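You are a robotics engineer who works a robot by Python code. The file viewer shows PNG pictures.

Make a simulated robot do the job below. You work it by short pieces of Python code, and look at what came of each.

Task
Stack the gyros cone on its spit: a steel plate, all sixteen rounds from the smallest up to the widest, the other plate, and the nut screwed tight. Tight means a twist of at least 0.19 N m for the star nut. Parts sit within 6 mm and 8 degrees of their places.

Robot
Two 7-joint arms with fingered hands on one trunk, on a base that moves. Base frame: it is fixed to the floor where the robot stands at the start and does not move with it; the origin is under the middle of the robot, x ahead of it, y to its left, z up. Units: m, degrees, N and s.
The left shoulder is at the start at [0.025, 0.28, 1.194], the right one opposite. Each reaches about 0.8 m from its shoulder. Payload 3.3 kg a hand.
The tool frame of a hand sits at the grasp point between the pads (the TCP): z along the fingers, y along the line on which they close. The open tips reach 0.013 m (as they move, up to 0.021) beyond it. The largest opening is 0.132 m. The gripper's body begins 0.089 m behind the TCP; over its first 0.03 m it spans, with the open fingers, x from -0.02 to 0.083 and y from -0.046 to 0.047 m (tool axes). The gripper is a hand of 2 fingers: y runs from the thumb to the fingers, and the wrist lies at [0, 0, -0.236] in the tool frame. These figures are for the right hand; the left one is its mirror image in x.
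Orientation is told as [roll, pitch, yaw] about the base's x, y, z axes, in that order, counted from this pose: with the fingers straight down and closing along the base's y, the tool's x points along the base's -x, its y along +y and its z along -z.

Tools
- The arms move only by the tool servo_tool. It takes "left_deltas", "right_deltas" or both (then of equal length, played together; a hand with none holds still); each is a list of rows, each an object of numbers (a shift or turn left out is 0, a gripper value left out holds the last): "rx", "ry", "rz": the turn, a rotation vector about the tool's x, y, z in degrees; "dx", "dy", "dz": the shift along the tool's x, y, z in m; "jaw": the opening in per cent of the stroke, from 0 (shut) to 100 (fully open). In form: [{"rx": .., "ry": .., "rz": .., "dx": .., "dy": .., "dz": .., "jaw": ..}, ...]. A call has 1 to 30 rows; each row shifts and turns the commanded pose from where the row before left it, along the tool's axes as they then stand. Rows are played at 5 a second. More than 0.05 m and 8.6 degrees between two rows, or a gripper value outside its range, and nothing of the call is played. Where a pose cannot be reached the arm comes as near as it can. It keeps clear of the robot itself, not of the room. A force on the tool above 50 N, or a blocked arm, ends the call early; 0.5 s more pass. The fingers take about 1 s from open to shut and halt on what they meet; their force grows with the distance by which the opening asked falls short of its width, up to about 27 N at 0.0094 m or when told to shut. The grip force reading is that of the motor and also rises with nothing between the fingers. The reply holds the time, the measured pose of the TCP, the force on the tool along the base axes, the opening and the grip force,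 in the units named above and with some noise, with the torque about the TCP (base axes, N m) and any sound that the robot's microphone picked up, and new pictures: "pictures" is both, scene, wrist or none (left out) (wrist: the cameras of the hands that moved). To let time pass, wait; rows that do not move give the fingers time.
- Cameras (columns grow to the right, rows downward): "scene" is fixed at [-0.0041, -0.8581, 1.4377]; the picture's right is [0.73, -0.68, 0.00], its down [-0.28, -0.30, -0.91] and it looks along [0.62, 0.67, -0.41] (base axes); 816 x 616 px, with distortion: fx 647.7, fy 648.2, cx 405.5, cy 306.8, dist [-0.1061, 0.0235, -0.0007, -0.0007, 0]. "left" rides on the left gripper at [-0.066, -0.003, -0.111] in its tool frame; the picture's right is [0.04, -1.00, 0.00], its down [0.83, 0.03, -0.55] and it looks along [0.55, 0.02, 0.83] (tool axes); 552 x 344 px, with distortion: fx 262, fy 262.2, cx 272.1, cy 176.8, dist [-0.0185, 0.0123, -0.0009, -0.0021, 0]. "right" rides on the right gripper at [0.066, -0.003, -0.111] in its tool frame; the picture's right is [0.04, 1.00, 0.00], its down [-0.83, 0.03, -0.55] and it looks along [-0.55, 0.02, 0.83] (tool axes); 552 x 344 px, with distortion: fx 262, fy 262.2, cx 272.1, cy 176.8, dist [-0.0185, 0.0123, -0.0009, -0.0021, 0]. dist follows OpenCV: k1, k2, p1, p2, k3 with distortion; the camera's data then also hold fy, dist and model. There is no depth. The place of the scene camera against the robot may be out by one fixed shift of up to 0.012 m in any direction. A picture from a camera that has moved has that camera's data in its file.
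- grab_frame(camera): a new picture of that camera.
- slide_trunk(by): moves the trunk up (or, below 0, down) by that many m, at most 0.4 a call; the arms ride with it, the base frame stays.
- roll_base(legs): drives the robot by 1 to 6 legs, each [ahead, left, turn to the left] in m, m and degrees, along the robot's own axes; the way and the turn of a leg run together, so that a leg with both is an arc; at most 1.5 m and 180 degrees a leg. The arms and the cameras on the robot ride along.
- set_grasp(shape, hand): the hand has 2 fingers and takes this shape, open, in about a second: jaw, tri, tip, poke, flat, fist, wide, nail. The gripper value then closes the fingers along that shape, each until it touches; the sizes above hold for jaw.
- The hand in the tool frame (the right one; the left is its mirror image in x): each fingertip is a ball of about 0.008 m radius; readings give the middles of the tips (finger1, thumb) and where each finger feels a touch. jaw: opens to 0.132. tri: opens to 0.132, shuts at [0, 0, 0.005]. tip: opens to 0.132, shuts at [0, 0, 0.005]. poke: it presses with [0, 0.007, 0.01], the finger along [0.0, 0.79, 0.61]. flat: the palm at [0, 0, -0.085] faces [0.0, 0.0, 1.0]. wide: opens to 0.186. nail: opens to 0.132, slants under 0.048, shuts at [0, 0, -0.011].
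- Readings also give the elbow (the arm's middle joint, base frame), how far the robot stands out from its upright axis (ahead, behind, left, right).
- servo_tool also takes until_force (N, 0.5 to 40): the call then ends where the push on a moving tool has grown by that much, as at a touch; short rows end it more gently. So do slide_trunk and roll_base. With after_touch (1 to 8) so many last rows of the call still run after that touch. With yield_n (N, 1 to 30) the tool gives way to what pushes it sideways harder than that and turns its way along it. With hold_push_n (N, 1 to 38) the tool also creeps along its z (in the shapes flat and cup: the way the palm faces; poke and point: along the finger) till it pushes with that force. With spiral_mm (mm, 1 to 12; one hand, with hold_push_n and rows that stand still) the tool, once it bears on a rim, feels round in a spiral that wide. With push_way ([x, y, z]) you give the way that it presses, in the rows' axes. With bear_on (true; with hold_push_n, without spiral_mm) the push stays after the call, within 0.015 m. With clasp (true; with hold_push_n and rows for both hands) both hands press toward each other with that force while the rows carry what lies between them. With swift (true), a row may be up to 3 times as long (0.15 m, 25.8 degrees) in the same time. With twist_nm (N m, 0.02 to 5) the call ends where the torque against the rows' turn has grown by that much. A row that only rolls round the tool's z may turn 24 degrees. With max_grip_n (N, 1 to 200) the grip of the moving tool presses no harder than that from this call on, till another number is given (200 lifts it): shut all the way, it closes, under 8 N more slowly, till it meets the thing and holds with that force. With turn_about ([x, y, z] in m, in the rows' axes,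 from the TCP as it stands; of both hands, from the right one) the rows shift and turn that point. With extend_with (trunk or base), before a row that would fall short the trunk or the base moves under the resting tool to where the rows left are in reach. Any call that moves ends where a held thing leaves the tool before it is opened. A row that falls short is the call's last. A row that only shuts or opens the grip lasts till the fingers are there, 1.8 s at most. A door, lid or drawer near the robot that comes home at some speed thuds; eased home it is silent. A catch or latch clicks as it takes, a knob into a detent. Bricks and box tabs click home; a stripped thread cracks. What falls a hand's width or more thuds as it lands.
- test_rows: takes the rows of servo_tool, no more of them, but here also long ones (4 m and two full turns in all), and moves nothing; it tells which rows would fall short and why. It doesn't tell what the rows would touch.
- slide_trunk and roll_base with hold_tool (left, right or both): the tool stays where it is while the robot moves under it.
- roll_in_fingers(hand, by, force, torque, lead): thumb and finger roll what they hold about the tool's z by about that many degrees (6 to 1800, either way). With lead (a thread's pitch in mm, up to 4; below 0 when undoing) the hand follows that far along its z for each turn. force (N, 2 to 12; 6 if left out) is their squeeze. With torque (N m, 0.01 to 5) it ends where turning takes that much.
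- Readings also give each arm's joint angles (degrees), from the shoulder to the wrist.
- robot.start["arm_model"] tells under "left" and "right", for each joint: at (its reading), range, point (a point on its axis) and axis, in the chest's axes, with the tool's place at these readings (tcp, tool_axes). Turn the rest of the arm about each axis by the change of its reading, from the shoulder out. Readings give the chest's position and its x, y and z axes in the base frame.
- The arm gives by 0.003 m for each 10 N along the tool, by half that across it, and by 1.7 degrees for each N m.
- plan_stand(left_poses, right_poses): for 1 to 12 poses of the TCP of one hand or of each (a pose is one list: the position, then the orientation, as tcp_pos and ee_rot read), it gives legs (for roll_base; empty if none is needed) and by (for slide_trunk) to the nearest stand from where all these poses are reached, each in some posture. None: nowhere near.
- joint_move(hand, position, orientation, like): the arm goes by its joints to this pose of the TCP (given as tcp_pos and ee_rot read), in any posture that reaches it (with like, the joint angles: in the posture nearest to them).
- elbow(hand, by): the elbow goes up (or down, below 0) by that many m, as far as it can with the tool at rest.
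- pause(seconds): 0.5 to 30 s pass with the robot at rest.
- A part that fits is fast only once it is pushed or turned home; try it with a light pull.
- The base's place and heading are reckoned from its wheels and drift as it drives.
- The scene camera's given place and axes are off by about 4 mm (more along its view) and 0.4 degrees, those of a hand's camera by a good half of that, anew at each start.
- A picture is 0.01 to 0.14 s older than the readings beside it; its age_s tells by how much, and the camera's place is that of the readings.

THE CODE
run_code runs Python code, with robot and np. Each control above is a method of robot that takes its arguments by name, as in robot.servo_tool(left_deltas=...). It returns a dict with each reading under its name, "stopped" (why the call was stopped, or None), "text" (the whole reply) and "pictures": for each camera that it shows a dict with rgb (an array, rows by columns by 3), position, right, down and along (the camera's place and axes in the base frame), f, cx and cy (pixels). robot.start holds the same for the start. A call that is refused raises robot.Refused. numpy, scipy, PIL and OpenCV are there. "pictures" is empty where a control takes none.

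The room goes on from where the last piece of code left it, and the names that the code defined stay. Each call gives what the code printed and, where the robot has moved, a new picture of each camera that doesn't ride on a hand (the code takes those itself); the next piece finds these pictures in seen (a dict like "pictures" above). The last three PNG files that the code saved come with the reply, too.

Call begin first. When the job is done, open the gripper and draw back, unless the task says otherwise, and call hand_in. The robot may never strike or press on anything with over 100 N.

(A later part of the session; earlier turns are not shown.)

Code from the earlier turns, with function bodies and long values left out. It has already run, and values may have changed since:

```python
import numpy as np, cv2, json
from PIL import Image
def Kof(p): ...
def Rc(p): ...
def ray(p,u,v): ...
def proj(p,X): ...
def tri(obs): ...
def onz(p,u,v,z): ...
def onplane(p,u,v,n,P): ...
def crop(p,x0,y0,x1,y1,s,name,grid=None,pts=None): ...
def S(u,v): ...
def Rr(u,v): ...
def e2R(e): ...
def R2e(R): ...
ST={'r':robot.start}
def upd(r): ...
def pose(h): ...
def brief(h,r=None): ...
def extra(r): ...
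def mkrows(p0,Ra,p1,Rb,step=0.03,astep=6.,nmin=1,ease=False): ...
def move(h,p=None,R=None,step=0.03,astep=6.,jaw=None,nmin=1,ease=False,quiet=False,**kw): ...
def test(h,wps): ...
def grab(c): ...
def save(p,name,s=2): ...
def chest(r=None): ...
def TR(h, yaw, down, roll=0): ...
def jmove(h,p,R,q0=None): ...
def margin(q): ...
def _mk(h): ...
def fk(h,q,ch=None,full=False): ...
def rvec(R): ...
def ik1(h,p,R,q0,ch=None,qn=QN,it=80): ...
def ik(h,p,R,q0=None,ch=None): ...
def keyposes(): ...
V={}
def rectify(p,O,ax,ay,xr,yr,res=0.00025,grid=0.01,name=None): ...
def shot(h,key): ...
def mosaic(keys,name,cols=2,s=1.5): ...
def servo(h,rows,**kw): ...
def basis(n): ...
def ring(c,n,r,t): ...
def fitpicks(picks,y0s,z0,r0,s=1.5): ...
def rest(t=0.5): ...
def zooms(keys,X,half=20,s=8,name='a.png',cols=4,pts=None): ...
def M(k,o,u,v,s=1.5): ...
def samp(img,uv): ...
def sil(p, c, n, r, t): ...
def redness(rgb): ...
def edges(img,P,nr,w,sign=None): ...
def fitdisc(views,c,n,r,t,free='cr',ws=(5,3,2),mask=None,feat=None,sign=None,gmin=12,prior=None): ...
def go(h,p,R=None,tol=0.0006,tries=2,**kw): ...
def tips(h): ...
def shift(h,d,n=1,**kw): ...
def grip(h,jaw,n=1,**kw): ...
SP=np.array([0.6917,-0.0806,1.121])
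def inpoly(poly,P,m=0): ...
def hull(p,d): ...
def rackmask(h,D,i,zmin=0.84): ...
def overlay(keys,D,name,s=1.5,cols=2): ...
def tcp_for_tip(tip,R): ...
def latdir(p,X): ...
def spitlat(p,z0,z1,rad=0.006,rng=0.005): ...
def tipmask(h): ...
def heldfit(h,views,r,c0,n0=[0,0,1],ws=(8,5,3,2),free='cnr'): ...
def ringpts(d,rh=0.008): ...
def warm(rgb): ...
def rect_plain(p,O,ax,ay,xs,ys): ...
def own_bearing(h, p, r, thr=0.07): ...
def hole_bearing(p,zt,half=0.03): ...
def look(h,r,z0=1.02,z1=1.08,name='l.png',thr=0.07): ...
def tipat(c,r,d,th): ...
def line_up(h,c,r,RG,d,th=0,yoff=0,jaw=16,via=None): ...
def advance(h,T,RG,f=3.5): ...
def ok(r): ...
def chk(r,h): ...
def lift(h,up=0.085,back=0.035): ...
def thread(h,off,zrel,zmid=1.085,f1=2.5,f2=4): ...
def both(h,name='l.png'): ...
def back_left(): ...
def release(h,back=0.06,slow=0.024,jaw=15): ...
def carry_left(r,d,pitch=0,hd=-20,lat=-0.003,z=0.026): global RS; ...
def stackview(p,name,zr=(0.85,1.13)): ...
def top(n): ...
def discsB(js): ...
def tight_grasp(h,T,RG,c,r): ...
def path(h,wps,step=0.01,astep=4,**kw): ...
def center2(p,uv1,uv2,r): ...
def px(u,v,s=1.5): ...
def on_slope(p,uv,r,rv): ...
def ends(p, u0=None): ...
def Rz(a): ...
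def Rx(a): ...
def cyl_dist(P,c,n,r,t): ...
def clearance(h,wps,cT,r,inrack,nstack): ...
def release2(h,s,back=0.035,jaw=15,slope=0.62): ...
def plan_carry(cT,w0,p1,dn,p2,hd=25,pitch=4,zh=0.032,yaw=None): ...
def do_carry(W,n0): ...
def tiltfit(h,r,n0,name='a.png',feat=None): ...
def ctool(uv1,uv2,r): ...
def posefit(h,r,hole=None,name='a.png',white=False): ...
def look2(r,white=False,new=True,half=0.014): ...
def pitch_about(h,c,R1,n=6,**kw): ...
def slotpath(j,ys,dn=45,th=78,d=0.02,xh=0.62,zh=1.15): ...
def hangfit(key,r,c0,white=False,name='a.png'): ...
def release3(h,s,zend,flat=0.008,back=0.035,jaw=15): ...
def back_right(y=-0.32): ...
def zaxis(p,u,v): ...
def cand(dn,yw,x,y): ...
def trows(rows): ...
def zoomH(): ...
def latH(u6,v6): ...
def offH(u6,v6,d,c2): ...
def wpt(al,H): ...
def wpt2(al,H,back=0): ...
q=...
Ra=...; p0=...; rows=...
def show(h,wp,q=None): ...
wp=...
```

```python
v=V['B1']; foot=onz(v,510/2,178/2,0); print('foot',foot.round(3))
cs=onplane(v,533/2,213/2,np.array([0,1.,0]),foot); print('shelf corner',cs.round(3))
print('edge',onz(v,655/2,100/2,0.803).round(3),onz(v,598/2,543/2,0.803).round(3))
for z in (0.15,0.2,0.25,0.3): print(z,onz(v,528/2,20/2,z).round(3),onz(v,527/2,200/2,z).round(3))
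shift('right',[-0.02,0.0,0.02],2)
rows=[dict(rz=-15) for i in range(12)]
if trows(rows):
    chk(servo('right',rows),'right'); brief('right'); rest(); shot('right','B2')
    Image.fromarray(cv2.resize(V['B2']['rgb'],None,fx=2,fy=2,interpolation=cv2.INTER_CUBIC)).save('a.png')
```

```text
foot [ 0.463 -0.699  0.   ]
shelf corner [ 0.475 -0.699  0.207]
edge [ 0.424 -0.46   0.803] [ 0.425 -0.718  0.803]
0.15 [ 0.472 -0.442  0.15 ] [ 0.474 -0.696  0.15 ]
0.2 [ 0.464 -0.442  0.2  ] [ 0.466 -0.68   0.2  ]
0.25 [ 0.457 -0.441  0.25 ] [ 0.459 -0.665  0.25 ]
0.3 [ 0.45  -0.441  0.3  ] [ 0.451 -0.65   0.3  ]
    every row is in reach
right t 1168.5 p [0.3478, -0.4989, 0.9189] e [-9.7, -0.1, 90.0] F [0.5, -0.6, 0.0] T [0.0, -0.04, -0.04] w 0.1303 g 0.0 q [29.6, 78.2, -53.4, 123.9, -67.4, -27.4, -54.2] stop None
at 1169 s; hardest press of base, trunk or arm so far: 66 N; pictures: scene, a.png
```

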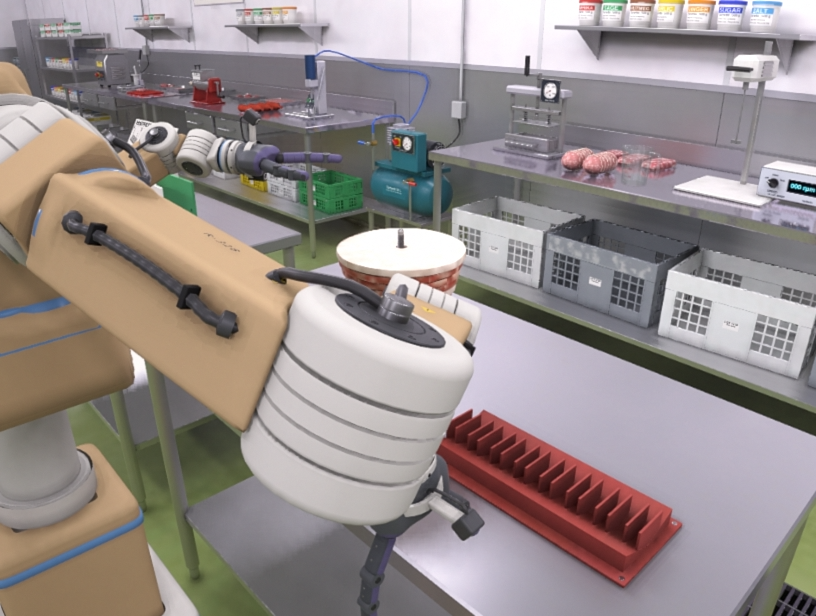

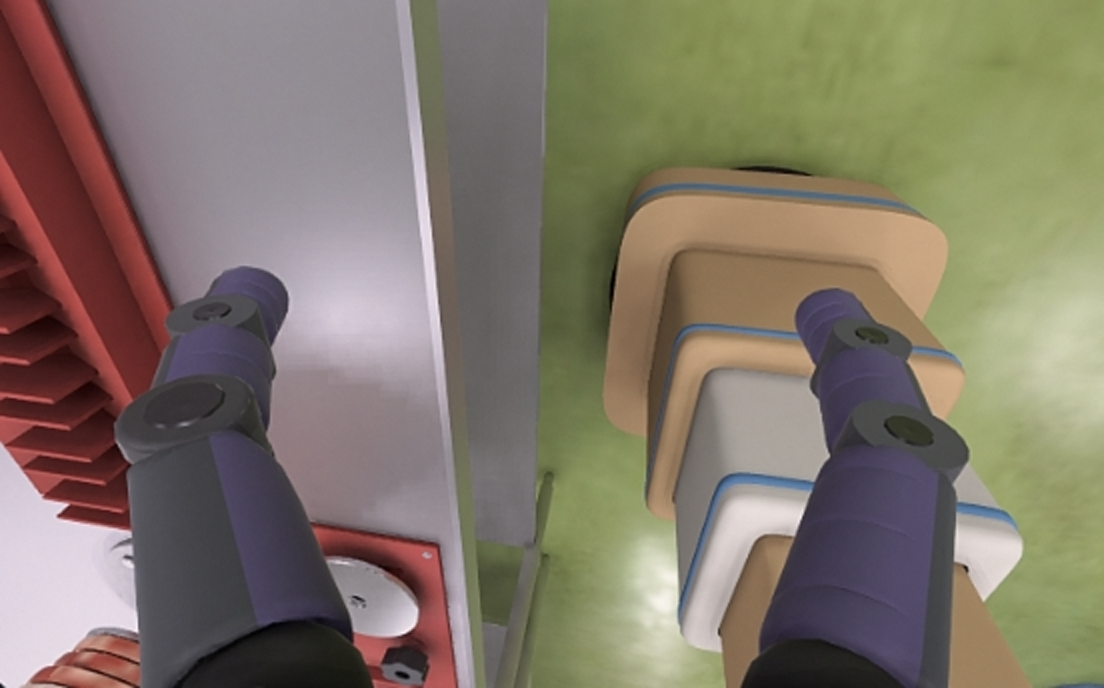

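```python
v=V['B2']; B0=np.array([0.0824,-0.0816,0])
pts={'front1':(620,250),'front2':(605,400),'right1':(700,192),'right2':(860,203),'rear':(947,250),'cornerFR':(637,210),'cornerFL':(615,428),'cornerRR':(935,226),'shelf':(543,300)}
for z in (0.15,0.2,0.25,0.3):
    print(z,{k:tuple((onz(v,u/2,w_/2,z)-B0)[:2].round(3).tolist()) for k,(u,w_) in pts.items()})
def chest_at(x,y,th,z): 
    R=Rz(th); return (np.array([x,y,z])+R@np.array([0.003,0.002,0]),R)
q0=np.array([60,70,-70,70,-60,-30,0.])
for th,x,y in ((30,0.06,0.05),(30,0.06,0.12),(40,0.05,0.05),(40,0.05,0.10),(50,0.05,0.0),(50,0.05,0.07),(60,0.05,0.03)):
    for z in (1.34,1.47):
        ch=chest_at(x,y,th,z); out=[]
        for P in ([SP[0],SP[1],1.10],[SP[0],SP[1],1.17],[0.504,-0.17,0.82],[0.472,-0.083,0.83]):
            q,e1,e2=ik1('right',np.array(P),TR('right',0,90,-90),q0,ch,it=60,qn=q0); out.append('%s %.3f'%(q[:6].round(0).astype(int),e1))
        print(th,x,y,z,' | '.join(out))
```

```text
0.15 {'front1': (0.25, -0.13), 'front2': (0.243, 0.205), 'right1': (0.133, -0.242), 'right2': (-0.112, -0.247), 'rear': (-0.266, -0.185), 'cornerFR': (0.23, -0.204), 'cornerFL': (0.214, 0.278), 'cornerRR': (-0.232, -0.221), 'shelf': (0.384, -0.015)}
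0.2 {'front1': (0.25, -0.15), 'front2': (0.243, 0.166), 'right1': (0.14, -0.256), 'right2': (-0.091, -0.26), 'rear': (-0.236, -0.202), 'cornerFR': (0.231, -0.22), 'cornerFL': (0.216, 0.235), 'cornerRR': (-0.205, -0.236), 'shelf': (0.376, -0.041)}
0.25 {'front1': (0.25, -0.171), 'front2': (0.244, 0.127), 'right1': (0.147, -0.27), 'right2': (-0.071, -0.274), 'rear': (-0.207, -0.219), 'cornerFR': (0.232, -0.236), 'cornerFL': (0.218, 0.192), 'cornerRR': (-0.178, -0.251), 'shelf': (0.368, -0.068)}
0.3 {'front1': (0.25, -0.191), 'front2': (0.244, 0.088), 'right1': (0.153, -0.284), 'right2': (-0.05, -0.287), 'rear': (-0.178, -0.236), 'cornerFR': (0.233, -0.252), 'cornerFL': (0.22, 0.148), 'cornerRR': (-0.15, -0.266), 'shelf': (0.361, -0.095)}
30 0.06 0.05 1.34 [ 109   30 -127   48  -81   30] 0.000 | [ 119   24 -144   45  -81   47] 0.000 | [ 40  61 -74  94 -61 -24] 0.000 | [ 47  49 -80  98 -70 -30] 0.000
30 0.06 0.05 1.47 [ 83  29 -94  27 -81   4] 0.000 | [  97   33 -113   44  -81   18] 0.000 | [ 27  42 -69  57 -43 -20] 0.000 | [ 31  35 -72  64 -48 -30] 0.000
30 0.06 0.12 1.34 [ 112   41 -128   55  -81   27] 0.000 | [ 124   35 -144   54  -81   41] 0.001 | [ 32  71 -71  94 -54 -18] 0.000 | [ 40  61 -76 103 -64 -28] 0.000
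30 0.06 0.12 1.47 [ 82  42 -91  40 -81   2] 0.000 | [  99   44 -113   52  -81   16] 0.000 | [ 22  49 -66  56 -40 -14] 0.000 | [ 25  45 -70  69 -44 -26] 0.000
40 0.05 0.05 1.34 [ 118   52 -130   68  -81   22] 0.000 | [ 132   45 -144   68  -81   34] 0.003 | [ 27  74 -72 102 -50 -22] 0.000 | [ 38  62 -76 107 -63 -30] 0.000
40 0.05 0.05 1.47 [ 80  54 -89  57 -81  -1] 0.000 | [ 102   55 -113   66  -81   12] 0.000 | [ 16  53 -67  66 -36 -17] 0.000 | [ 23  46 -71  74 -42 -29] 0.000
40 0.05 0.1 1.34 [ 124   58 -136   71  -81   22] 0.000 | [ 136   54 -144   73  -81   27] 0.018 | [ 21  81 -73 101 -41 -17] 0.000 | [ 31  70 -74 110 -56 -29] 0.000
40 0.05 0.1 1.47 [ 78  61 -86  60 -81  -1] 0.000 | [ 105   62 -116   68  -81   11] 0.000 | [ 10  56 -64  65 -32 -12] 0.000 | [ 17  52 -69  77 -38 -26] 0.000
50 0.05 0.0 1.34 [ 131   63 -139   82  -81   19] 0.000 | [ 139   58 -144   81  -81   24] 0.031 | [ 20  79 -73 109 -41 -25] 0.000 | [ 33  66 -75 112 -60 -33] 0.000
50 0.05 0.0 1.47 [ 75  67 -84  72 -81  -3] 0.000 | [ 109   68 -118   80  -81    9] 0.000 | [  9  57 -66  75 -30 -20] 0.000 | [ 18  49 -71  80 -39 -30] 0.000
50 0.05 0.07 1.34 [ 134   70 -144   78  -81   16] 0.029 | [ 134   60 -144   69  -81   25] 0.080 | [ 12  88 -79 108 -25 -19] 0.000 | [ 21  78 -74 116 -45 -32] 0.000
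50 0.05 0.07 1.47 [ 64  78 -73  76 -81  -3] 0.000 | [ 125   77 -134   83  -81    8] 0.000 | [ -2  61 -63  73 -23 -13] 0.000 | [  8  57 -68  84 -30 -27] 0.000
60 0.05 0.03 1.34 [ 129   74 -144   70  -81   17] 0.077 | [ 140   74 -144   77  -81   13] 0.128 | [  3  90 -84 112 -10 -22] 0.000 | [ 13  82 -75 121 -34 -34] 0.000
60 0.05 0.03 1.47 [ 53  92 -72  88 -72   2] 0.000 | [ 132   84 -144   80  -81    8] 0.035 | [-12  63 -62  78 -14 -15] 0.000 | [  1  60 -68  88 -23 -28] 0.000
at 1169 s; hardest press of base, trunk or arm so far: 66 N; pictures: none, as the robot has not moved
```

```python
S=seen['scene']; print('left table leg',onz(S,128,478,0).round(2),'own table leg',onz(S,196,575,0).round(2))
Rd=TR('right',0,90,-90)
p,R=pose('right')
rows=[dict(rz=15,jaw=40) for i in range(8)]
if trows(rows): chk(servo('right',rows),'right'); brief('right')
p,R=pose('right'); print(R.round(2))
Rt=TR('right',-40,85,-60)
wp=[(np.array([0.22,-0.61,0.93]),Rt)]
show('right',wp)
```

```text
left table leg [0.48 1.08 0.  ] own table leg [0.46 0.52 0.  ]
    every row is in reach
right t 1171.2 p [0.3477, -0.4988, 0.9187] e [5.2, -8.4, -30.8] F [-0.8, 0.9, 0.3] T [-0.02, 0.0, 0.02] w 0.0509 g 0.1 q [30.5, 78.5, -54.0, 124.2, -67.5, -27.1, 66.4] stop None
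[[-0.85  0.5   0.17]
 [ 0.51  0.86  0.  ]
 [-0.15  0.09 -0.99]]
[ 0.22 -0.61  0.93] [ 30.3 106.8 -79.7 124.8 -37.9 -16.1 173.5] 0.0 0.0 elbow [ 0.08 -0.65  1.39]
16 every row is in reach
at 1171 s; hardest press of base, trunk or arm so far: 66 N; pictures: scene
```

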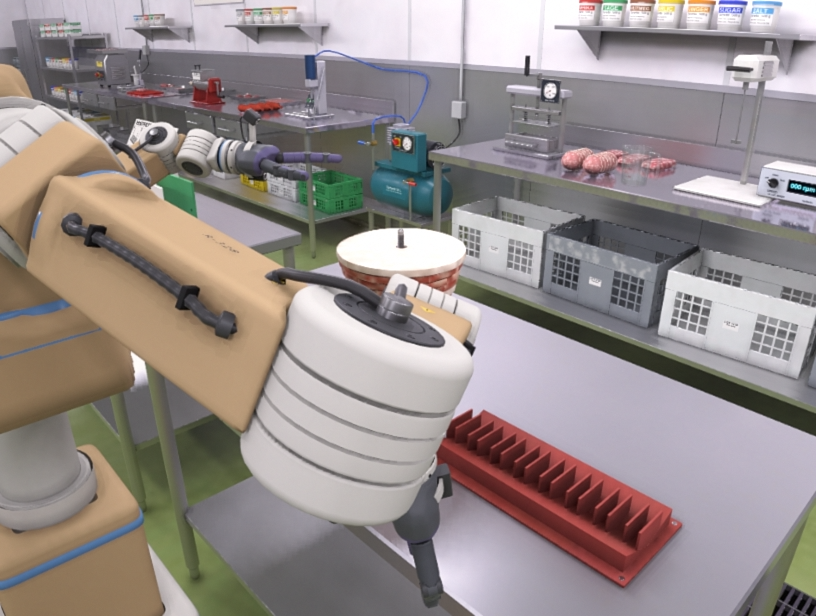

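```python
rr=upd(robot.roll_base(legs=[[-0.03,0.16,0]])); print(rr['stopped'],rr['robot x, y, heading']); brief('right')
rr=upd(robot.slide_trunk(by=0.135)); print(rr['stopped'],rr['trunk travel left (down, up)']); brief('right'); brief('left'); print(rr['right_elbow'],rr['left_elbow'])
p,R=pose('right'); B=np.array(rr['robot x, y, heading'])
wp=[(np.r_[B[0]+0.14,B[1]-0.52,1.05],Rz(-15)@R)]
show('right',wp)
```

```text
None [0.051, 0.08, 0.1]
right t 1173.1 p [0.3189, -0.3378, 0.9197] e [4.9, -8.3, -30.5] F [0.4, 0.0, -0.2] T [-0.01, 0.02, -0.01] w 0.0525 g 0.0 q [30.5, 78.6, -54.0, 124.2, -67.5, -27.0, 66.2] stop None
None [-0.751, 0.01]
right t 1175.3 p [0.3204, -0.3376, 1.0529] e [5.0, -8.1, -30.4] F [0.4, -0.4, -0.5] T [0.0, 0.0, -0.02] w 0.0525 g 0.1 q [21.9, 76.8, -43.3, 123.7, -70.6, -27.5, 65.5] stop None
left t 1175.3 p [0.6064, 0.226, 1.3429] e [-2.1, -87.2, -55.9] F [0.4, 1.0, 0.2] T [0.01, -0.01, 0.01] w 0.1317 g 0.1 q [38.0, 24.8, -5.0, 86.2, -62.5, 3.3, 130.9] stop None
[0.1241, -0.4798, 1.3967] [0.2572, 0.4842, 1.2772]
[ 0.191 -0.44   1.05 ] [ 22.  107.1 -84.4 125.2 -19.2 -19.   52.5] 0.0 0.0 elbow [ 0.06 -0.49  1.53]
4 every row is in reach
at 1175 s; hardest press of base, trunk or arm so far: 66 N; pictures: scene
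```

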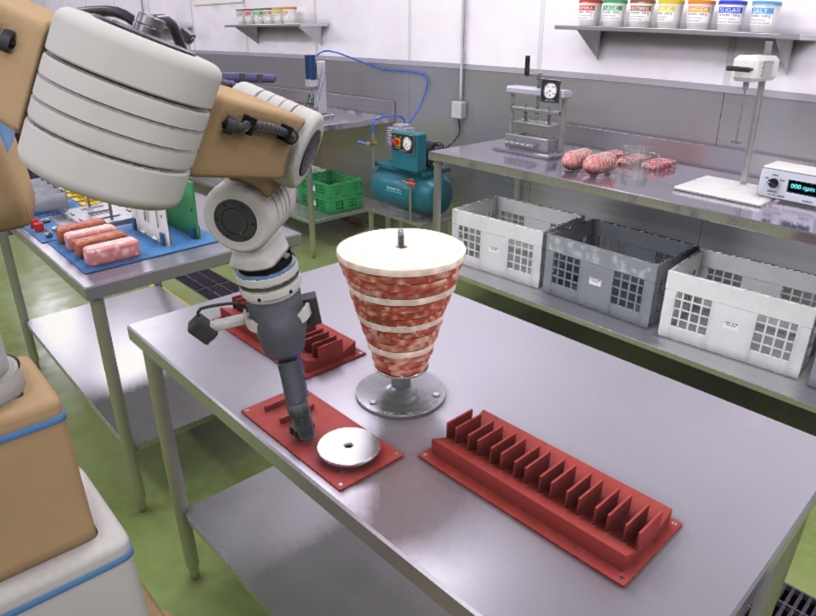

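```python
chk(path('right',wp,step=0.02),'right'); brief('right')
rr=upd(robot.roll_base(legs=[[0,0,20]])); print(rr['stopped'],rr['robot x, y, heading']); brief('right')
if not rr['stopped']:
    rr=upd(robot.roll_base(legs=[[0,0,20]])); print(rr['stopped'],rr['robot x, y, heading']); brief('right'); brief('left'); print(rr['right_elbow'],rr['left_elbow'],rr['chest position'])
rest(); shot('right','B1'); shot('left','B2'); mosaic(['B1','B2'],'a.png')
```

```text
right t 1178.1 p [0.1907, -0.4386, 1.051] e [5.2, -8.2, -45.2] F [0.0, 0.3, 0.0] T [-0.03, -0.02, -0.03] w 0.0525 g 0.1 q [3.0, 109.2, -73.0, 126.2, -10.2, -18.9, 53.4] stop None
None [0.051, 0.081, 20.3]
right t 1179.5 p [0.3593, -0.3607, 1.0513] e [5.1, -8.3, -25.1] F [0.7, 0.1, -0.8] T [0.01, -0.04, 0.0] w 0.0525 g 0.1 q [2.9, 109.2, -72.9, 126.2, -10.3, -18.9, 53.5] stop None
None [0.0528, 0.0789, 40.4]
right t 1180.9 p [0.4925, -0.2285, 1.0508] e [5.1, -8.2, -5.1] F [0.8, 0.1, -0.8] T [0.0, 0.02, 0.0] w 0.0525 g 0.0 q [2.9, 109.2, -73.0, 126.2, -10.3, -18.9, 53.5] stop None
left t 1180.9 p [0.3823, 0.5482, 1.3431] e [-2.5, -87.1, -15.3] F [-0.1, -0.4, 0.5] T [0.0, 0.02, 0.0] w 0.1317 g 0.0 q [38.2, 24.9, -5.0, 86.2, -62.6, 3.3, 131.0] stop None
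[0.4359, -0.3344, 1.5371] [-0.0485, 0.5201, 1.2766] [0.0547, 0.0825, 1.4688]
at 1181 s; hardest press of base, trunk or arm so far: 66 N; pictures: scene, a.png
```

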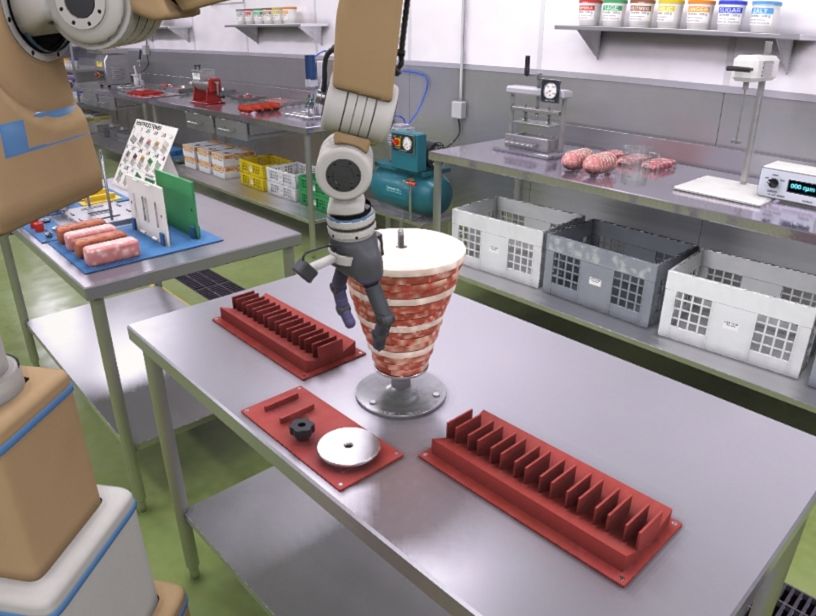

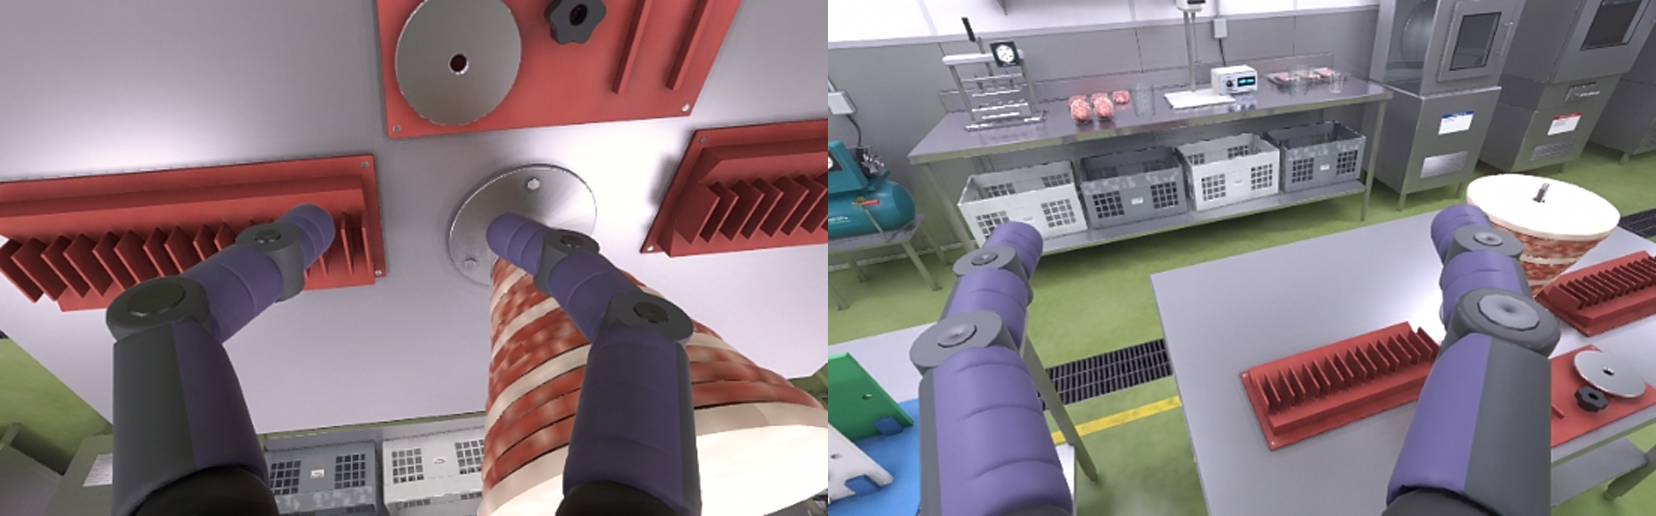

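```python
def RD(yaw): return e2R([0,0,yaw])
print(RD(0).round(2))
wp=[(np.array([0.52,-0.22,1.16]),RD(0)),(np.array([SP[0],SP[1],1.16]),RD(0))]
show('right',wp)
```

```text
[[-1.  0.  0.]
 [ 0.  1.  0.]
 [ 0.  0. -1.]]
[ 0.52 -0.22  1.16] [-11.9 134.  -48.2 127.9 -18.6   7.4  67.1] 0.0 0.0 elbow [ 0.44 -0.25  1.65]
[ 0.692 -0.081  1.16 ] [-51.4 144.   -9.4  85.1 -16.6  35.   85.8] 0.0 0.0 elbow [ 0.52 -0.12  1.59]
8 every row is in reach
at 1181 s; hardest press of base, trunk or arm so far: 66 N; pictures: scene
```

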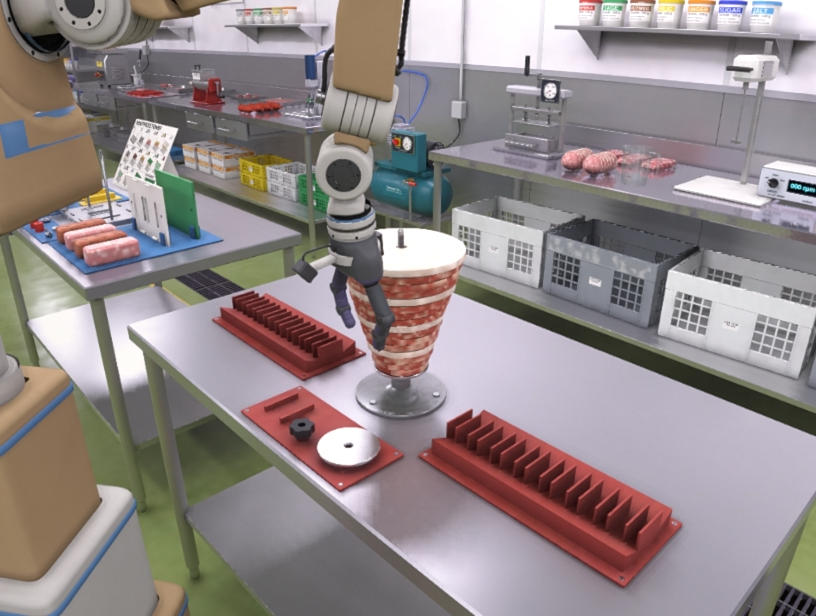

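```python
def family(P,R,q,n=14,step=-8):
    q=np.array(q,float); out=[]
    for i in range(n):
        q,e1,e2=ik1('right',np.array(P),R,q,it=30,qn=q)
        pp,RR,pts,axs=fk('right',q,None,True); J=np.r_[np.cross(axs,pp-pts).T,axs.T*.25]; nv=np.linalg.svd(J)[2][-1]
        print('  ',q,e1,'elbow',pts[3].round(3)); 
        e2_=fk('right',q+nv*0.5,None,True)[2][3]; nv*=1 if e2_[2]<pts[3][2] else -1
        q=q+nv*abs(step)*2.5
family([SP[0],SP[1],1.12],RD(0),[-51,140,-9,85,-16,35,85],n=12)
print('here'); family(*pose('right'),ST['r']['right_joint angles'],n=6)
```

```text
[-58.8 142.4  -6.2  82.3 -15.2  31.6  86.1] 0.0 elbow [ 0.527 -0.121  1.565]
   [-59.3 136.6   4.5  81.  -28.7  29.7  78. ] 0.0 elbow [ 0.529 -0.143  1.555]
   [-61.7 131.2  16.3  79.  -41.3  26.7  70.4] 0.0 elbow [ 0.531 -0.162  1.54 ]
   [-63.  129.5  20.7  78.2 -45.3  25.4  67.9] 0.0 elbow [ 0.532 -0.167  1.534]
   [-63.  129.5  20.7  78.2 -45.3  25.4  67.9] 0.0 elbow [ 0.532 -0.167  1.534]
   [-63.  129.5  20.7  78.2 -45.3  25.4  67.9] 0.0 elbow [ 0.532 -0.167  1.534]
   [-63.  129.5  20.7  78.2 -45.3  25.4  67.9] 0.0 elbow [ 0.532 -0.167  1.534]
   [-63.  129.5  20.7  78.2 -45.3  25.4  67.9] 0.0 elbow [ 0.532 -0.167  1.534]
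   [-63.  129.5  20.7  78.2 -45.3  25.4  67.9] 0.0 elbow [ 0.532 -0.167  1.534]
   [-63.  129.5  20.7  78.2 -45.3  25.4  67.9] 0.0 elbow [ 0.532 -0.167  1.534]
   [-63.  129.5  20.7  78.2 -45.3  25.4  67.9] 0.0 elbow [ 0.532 -0.167  1.534]
   [-63.  129.5  20.7  78.2 -45.3  25.4  67.9] 0.0 elbow [ 0.532 -0.167  1.534]
here
   [  2.8 108.7 -72.2 125.8 -11.1 -18.9  53.8] 0.0 elbow [ 0.438 -0.333  1.538]
   [ 18.6 107.6 -82.6 125.7 -17.4 -19.1  52.4] 0.0 elbow [ 0.423 -0.349  1.529]
   [ 34.4 107.4 -93.2 125.6 -23.3 -19.4  51.1] 0.0 elbow [ 0.409 -0.361  1.519]
   [  50.2  108.2 -103.6  125.4  -29.4  -19.8   49.8] 0.0 elbow [ 0.394 -0.372  1.506]
   [  65.8  110.  -113.3  125.2  -36.2  -20.4   48.4] 0.0 elbow [ 0.377 -0.383  1.491]
   [  81.1  113.  -121.6  125.   -44.2  -21.3   46.7] 0.0 elbow [ 0.359 -0.392  1.469]
at 1181 s; hardest press of base, trunk or arm so far: 66 N; pictures: none, as the robot has not moved
```

```python
for z in (1.105,1.16):
    print('normal branch z',z); family([SP[0],SP[1],z],RD(0),[150,80,-144,80,-50,20,50],n=7)
print('tray'); family([0.504,-0.17,0.826],RD(0),[100,70,-120,70,-20,10,50],n=8)
print('tray, this branch'); family([0.504,-0.17,0.826],RD(0),ST['r']['right_joint angles'],n=3)
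```

```text
normal branch z 1.105
   [ 108.4   54.9 -144.    74.2  -54.7   20.    61. ] 0.0 elbow [ 0.535 -0.178  1.506]
   [ 101.7   57.9 -129.6   71.4  -63.5   15.    55.2] 0.0 elbow [ 0.534 -0.187  1.488]
   [  94.1   59.8 -114.7   68.6  -71.     9.5   50.3] 0.0 elbow [ 0.533 -0.193  1.47 ]
   [ 85.9  60.6 -99.5  65.8 -77.4   3.5  46.1] 0.0 elbow [ 0.532 -0.195  1.454]
   [ 80.8  60.6 -89.9  64.  -81.   -0.6  43.7] 0.0 elbow [ 0.531 -0.196  1.443]
   [ 80.8  60.6 -89.9  64.  -81.   -0.6  43.7] 0.0 elbow [ 0.531 -0.196  1.443]
   [ 80.8  60.6 -89.9  64.  -81.   -0.6  43.7] 0.0 elbow [ 0.531 -0.196  1.443]
normal branch z 1.16
   [ 118.1   55.9 -144.    76.7  -63.8   21.6   58.8] 0.0 elbow [ 0.527 -0.189  1.533]
   [ 111.1   59.  -129.5   73.8  -72.5   16.1   53.9] 0.0 elbow [ 0.529 -0.196  1.514]
   [ 103.1   60.9 -114.5   70.9  -79.8   10.2   49.9] 0.0 elbow [ 0.531 -0.199  1.496]
   [ 101.5   61.2 -111.6   70.4  -81.     9.    49.2] 0.0 elbow [ 0.531 -0.2    1.492]
   [ 101.5   61.2 -111.6   70.4  -81.     9.    49.2] 0.0 elbow [ 0.531 -0.2    1.492]
   [ 101.5   61.2 -111.6   70.4  -81.     9.    49.2] 0.0 elbow [ 0.531 -0.2    1.492]
   [ 101.5   61.2 -111.6   70.4  -81.     9.    49.2] 0.0 elbow [ 0.531 -0.2    1.492]
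tray
   [  43.7   55.5 -123.1   72.9  -14.8   -7.6   61. ] 0.0 elbow [ 0.485 -0.217  1.326]
   [  35.5   57.7 -107.6   72.3  -20.5   -9.3   53.7] 0.0 elbow [ 0.474 -0.234  1.32 ]
   [ 26.8  58.5 -91.9  71.6 -25.7 -11.4  46.9] 0.0 elbow [ 0.461 -0.247  1.312]
   [ 17.9  58.2 -76.2  70.9 -30.4 -14.   40.1] 0.0 elbow [ 0.447 -0.258  1.304]
   [  9.4  56.5 -60.6  70.  -34.9 -17.1  33.1] 0.0 elbow [ 0.432 -0.267  1.293]
   [  1.9  53.6 -45.1  69.1 -39.3 -21.1  25.4] 0.0 elbow [ 0.414 -0.273  1.282]
   [ -4.4  49.3 -30.   68.1 -43.3 -26.   16.9] 0.0 elbow [ 0.394 -0.275  1.268]
   [ -8.9  43.7 -15.4  67.1 -46.7 -32.    7.3] 0.0 elbow [ 0.372 -0.273  1.253]
tray, this branch
   [ 20.1  58.4 -80.2  71.1 -29.2 -13.3  41.8] 0.0 elbow [ 0.451 -0.256  1.306]
   [ 11.5  57.1 -64.6  70.3 -33.8 -16.3  34.9] 0.0 elbow [ 0.436 -0.265  1.296]
   [  3.7  54.5 -49.1  69.3 -38.2 -20.   27.5] 0.0 elbow [ 0.419 -0.271  1.285]
at 1181 s; hardest press of base, trunk or arm so far: 66 N; pictures: none, as the robot has not moved
```

```python
wp=[(np.array([0.497,-0.19,0.95]),RD(0)),(np.array([0.504,-0.17,0.875]),RD(0))]
if show('right',wp):
    servo('right',[dict(jaw=100),dict(),dict()])
    chk(path('right',wp,step=0.015),'right'); go('right',*wp[1]); rest(); shot('right','P0')
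    go('right',wp[1][0],RD(90),astep=8); rest(); shot('right','P1')
    go('right',wp[1][0],RD(0),astep=8);
    go('right',wp[1][0],RD(-70),astep=8); rest(); shot('right','P2')
    go('right',[0.475,-0.11,0.88],RD(-30),astep=8); rest(); shot('right','P3')
    ims=[cv2.resize(V[k]['rgb'],None,fx=1.5,fy=1.5,interpolation=cv2.INTER_CUBIC) for k in ('P0','P1','P2','P3')]
    Image.fromarray(np.vstack([np.hstack(ims[:2]),np.hstack(ims[2:])])).save('a.png')
```

```text
[ 0.497 -0.19   0.95 ] [ 21.7  81.8 -75.4 104.3 -38.5 -19.   52.3] 0.0 0.0 elbow [ 0.46 -0.32  1.41]
[ 0.504 -0.17   0.875] [ 19.4  67.2 -75.2  85.7 -34.8 -18.   45.7] 0.0 0.0 elbow [ 0.46 -0.28  1.34]
5 every row is in reach
right t 1187.4 p [0.5041, -0.1703, 0.8746] e [0.1, 0.1, 0.3] F [-0.2, 0.4, -0.4] T [0.04, 0.0, -0.01] w 0.1311 g 0.1 q [9.3, 66.4, -60.4, 85.7, -38.5, -19.9, 41.2] stop None
right t 1192.3 p [0.5043, -0.1704, 0.8747] e [0.0, 0.2, 90.1] F [-0.5, 0.2, 0.8] T [-0.03, 0.03, -0.04] w 0.1311 g 0.0 q [19.0, 67.7, -74.9, 86.4, -34.8, -18.3, -44.4] stop None
right t 1197.9 p [0.5036, -0.1696, 0.8737] e [-0.1, 0.2, -0.1] F [-0.7, 0.4, 0.9] T [-0.01, 0.06, 0.01] w 0.1311 g 0.1 q [9.3, 66.3, -60.3, 86.1, -38.9, -20.3, 41.8] stop None
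right t 1202.1 p [0.503, -0.1688, 0.875] e [0.2, -0.3, -69.9] F [0.0, 0.6, 0.3] T [0.0, 0.01, 0.04] w 0.1311 g 0.1 q [-0.2, 63.5, -45.0, 85.7, -43.1, -23.9, 106.7] stop None
right t 1206.2 p [0.4744, -0.112, 0.8798] e [0.1, 0.4, -29.9] F [-0.1, 0.3, -0.2] T [-0.04, 0.04, 0.0] w 0.1311 g 0.0 q [9.0, 60.2, -54.6, 92.6, -46.7, -30.9, 77.4] stop None
at 1207 s; hardest press of base, trunk or arm so far: 66 N; pictures: scene, a.png
```

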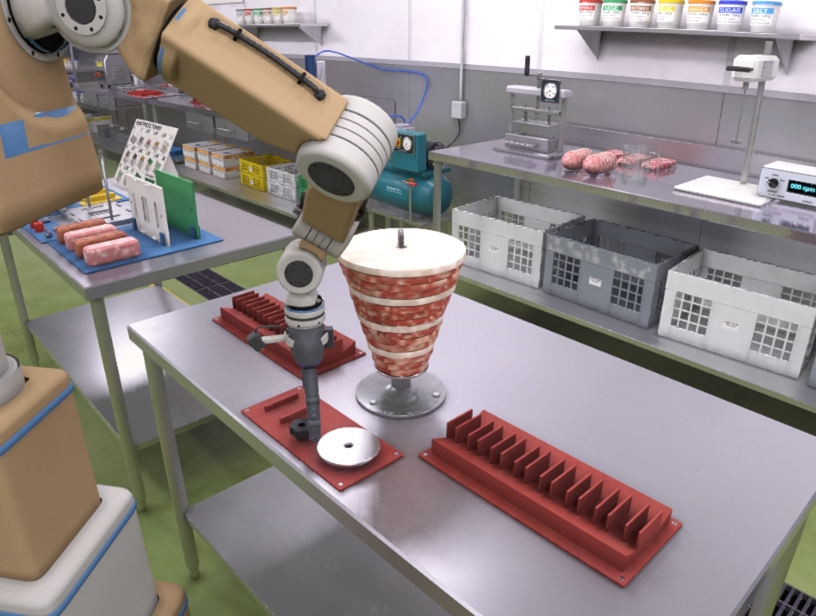

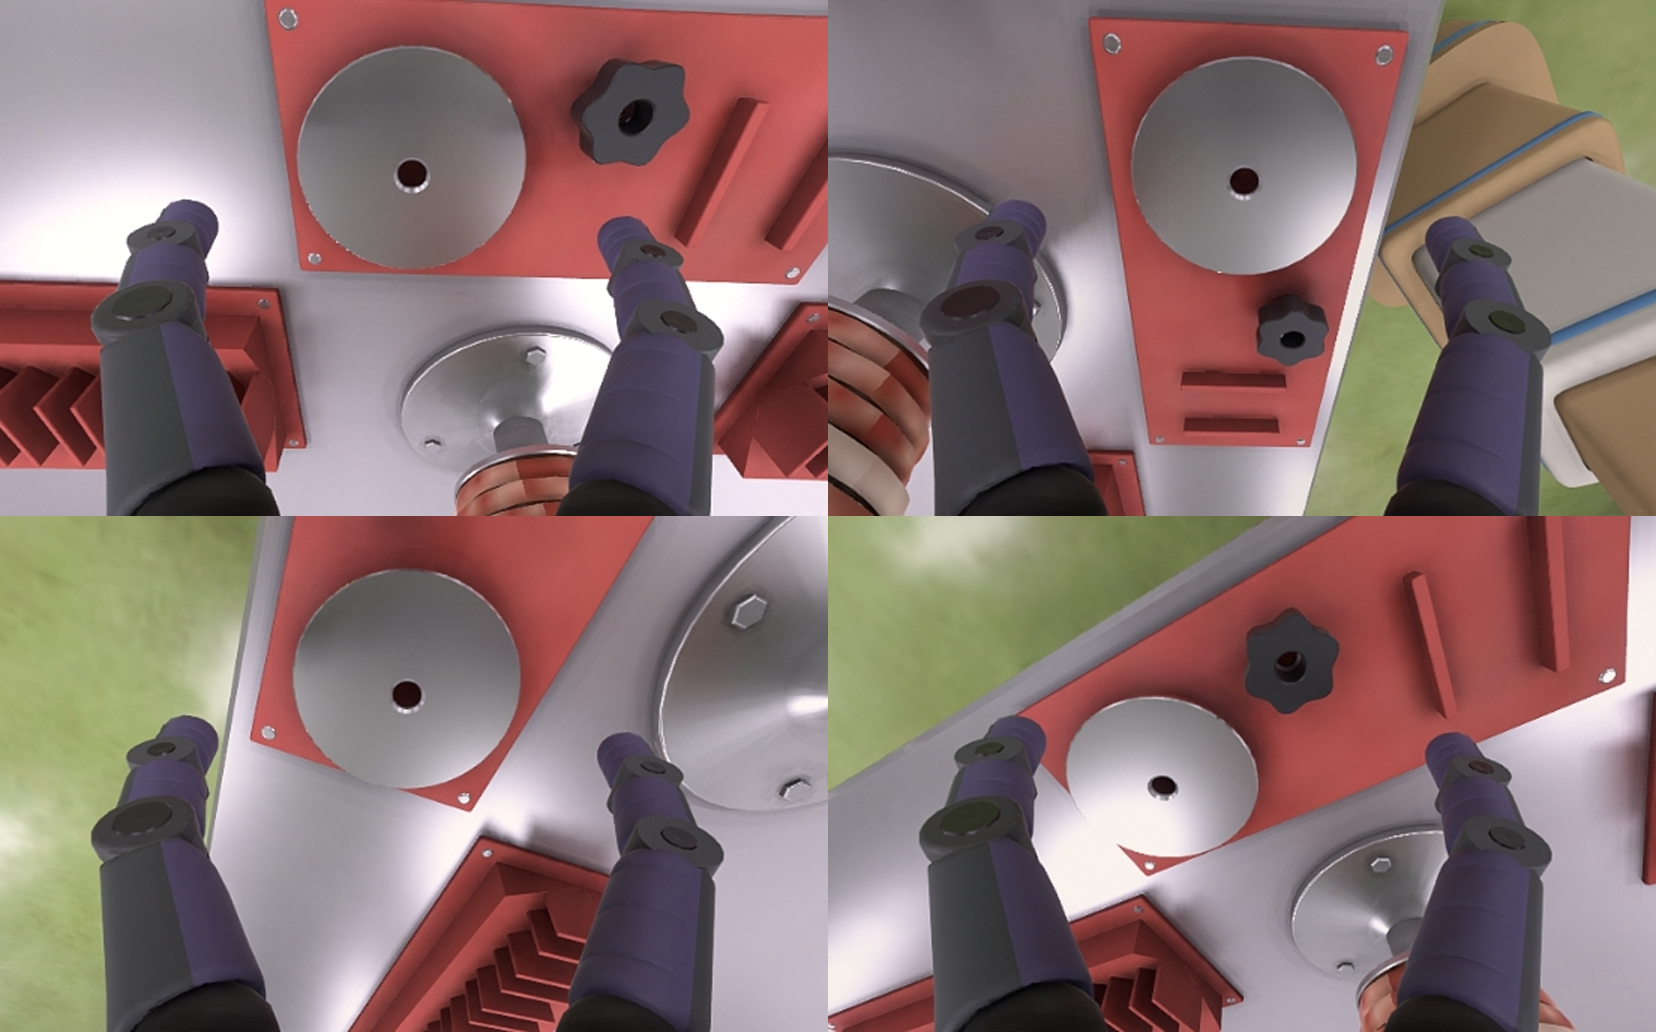

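```python
f=lambda u,v:((u+.5)/1.5-.5,(v+.5)/1.5-.5)
def tri2(L):
    A=np.zeros((3,3)); b=np.zeros(3); RS=[]
    for k,(u,v) in L:
        p=V[k]; o=np.array(p['position']); dv=onz(p,u,v,o[2]-1)-o; dv/=np.linalg.norm(dv); Pm=np.eye(3)-np.outer(dv,dv); A+=Pm; b+=Pm@o; RS.append((o,Pm))
    X=np.linalg.solve(A,b); print(X.round(4),[round(float(np.linalg.norm(Pm@(X-o)))*1e3,1) for o,Pm in RS]); return X
PL=tri2([('P0',f(412,176)),('P1',f(416,183)),('P2',f(408,180)),('P3',f(335,271))])
NU=tri2([('P0',f(636,117)),('P1',f(464,342)),('P3',f(462,151))])
def topview(keys,c,z,half,res=0.0002,name='a.png',circ=()):
    ims=[]
    for k in keys:
        xs=np.arange(half,-half,-res); G=np.stack(np.meshgrid(xs,xs,indexing='ij'),-1); P=np.dstack([c[0]+G[...,0],c[1]+G[...,1],np.full(G.shape[:2],z)])
        uv=proj(V[k],P.reshape(-1,3)).reshape(len(xs),len(xs),2).astype(np.float32)
        im=cv2.remap(V[k]['rgb'],uv[...,0],uv[...,1],cv2.INTER_CUBIC); im=np.clip((im/255.)**0.7*255,0,255).astype(np.uint8)
        m=len(xs)//2
        for rr_ in circ: cv2.circle(im,(m,m),int(round(rr_/res)),(0,255,0),1)
        cv2.drawMarker(im,(m,m),(0,255,0),cv2.MARKER_CROSS,10); ims.append(im)
    Image.fromarray(np.hstack(ims)).save(name)
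topview(['P0','P1','P2'],PL,PL[2],0.06,0.00025,'a.png',(0.05,0.007))
topview(['P0','P1','P3'],NU,NU[2],0.032,0.000125,'b.png',(0.0225,0.007))
```

```text
[ 0.5013 -0.1696  0.8181] [0.3, 1.0, 1.0, 0.1]
[ 0.4695 -0.0837  0.829 ] [0.4, 0.2, 0.2]
at 1207 s; hardest press of base, trunk or arm so far: 66 N; pictures: a.png, b.png
```

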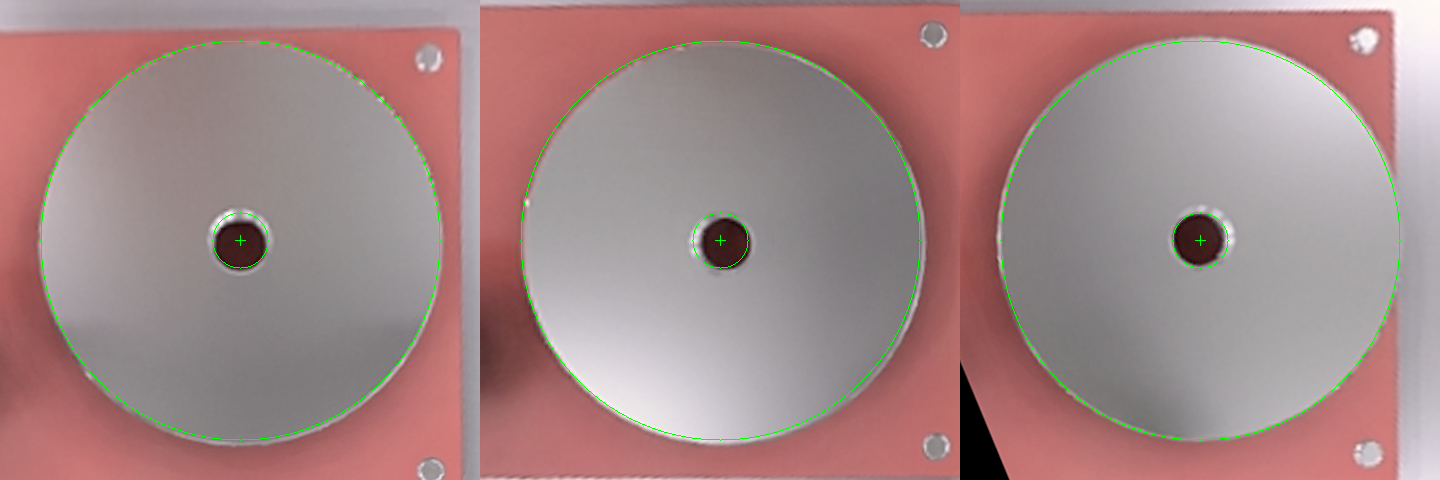

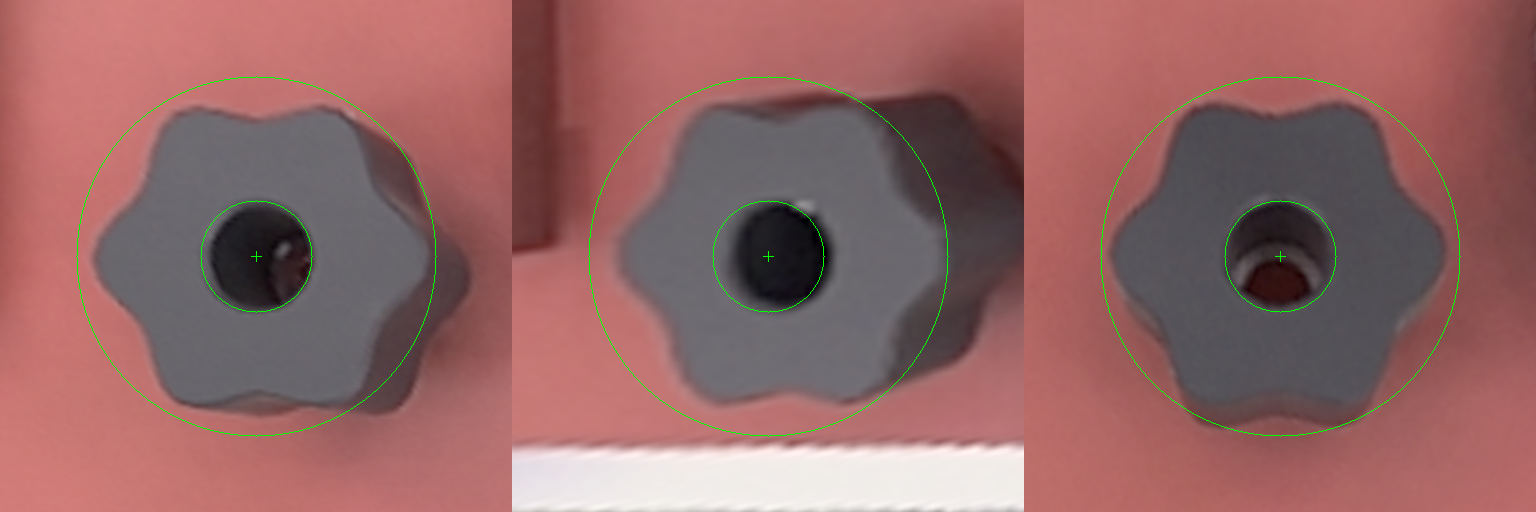

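```python
S=seen['scene']
Image.fromarray(cv2.resize(np.clip((S['rgb'][400:480,270:390]/255.)**0.7*255,0,255).astype(np.uint8),None,fx=9,fy=9,interpolation=cv2.INTER_CUBIC)).save('a.png')
SC=tri2([('P0',f(288,19)),('P1',f(1384-828,55)),]); SC2=tri2([('P0',f(314,259)),('P1',f(1112-828,43)),('P2',f(464,798-516)),('P3',f(1150-828,866-516))])
chk(move('right',[PL[0],PL[1],0.86],RD(0),jaw=0,step=0.015,nmin=6),'right')
rr=move('right',[PL[0],PL[1],0.82],RD(0),step=0.002,until_force=2); print(tips('right'))
rr=upd(robot.pause(seconds=0.6)); brief('right'); print(rr['right_mean force'],tips('right'))
shift('right',[0,0,0.02],3)
```

```text
[ 0.4441 -0.222   0.8008] [0.4, 0.4]
[ 0.5582 -0.2211  0.8019] [0.2, 1.4, 0.7, 1.0]
right t 1208.4 p [0.5017, -0.1702, 0.8605] e [-0.2, 0.0, -0.2] F [-0.2, 0.4, -0.4] T [0.0, 0.0, 0.0] w 0.0985 g 0.0 q [9.2, 63.9, -61.0, 82.5, -37.2, -20.0, 40.0] stop None
   | right joints allow a turn about the tool's z of: [360.0, -230.0]
   | hardest press of base, trunk or arm so far: 66 N
   | stops so far: 1
STOPPED stopped in row 14 (right hand): the force on the tool changed by as much as was asked; the commanded pose now lies on the row's line, as far along as the tool got
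right t 1212.1 p [0.5022, -0.1694, 0.837] e [-0.1, 0.1, 0.1] F [0.0, -0.1, -0.5] T [0.01, 0.01, 0.0] w 0.0197 g 21.1 q [9.6, 59.7, -61.9, 75.5, -35.3, -18.3, 36.1] stop stopped in row 14 (right hand): the force on the tool changed by as much as was asked; the commanded pose now lies on the row's line, as far along as the tool got
   | right joints allow a turn about the tool's z of: [360.0, -240.0]
   | hardest press of base, trunk or arm so far: 66 N
   | stops so far: 1
   | stopped in row 14 (right hand): the force on the tool changed by as much as was asked; the commanded pose now lies on the row's line, as far along as the tool got
[[ 0.5017 -0.1878  0.8459]
 [ 0.5015 -0.198   0.8335]]
right t 1213.2 p [0.5019, -0.1692, 0.8371] e [-0.1, 0.1, 0.1] F [-0.5, -0.9, 1.2] T [0.01, 0.01, -0.02] w 0.0077 g 0.1 q [9.6, 59.7, -61.9, 75.5, -35.3, -18.3, 36.1] stop None
[0.07, 0.3, -0.3] [[ 0.502  -0.1648  0.8317]
 [ 0.5017 -0.1894  0.8334]]
at 1214 s; hardest press of base, trunk or arm so far: 66 N; pictures: scene, a.png
```

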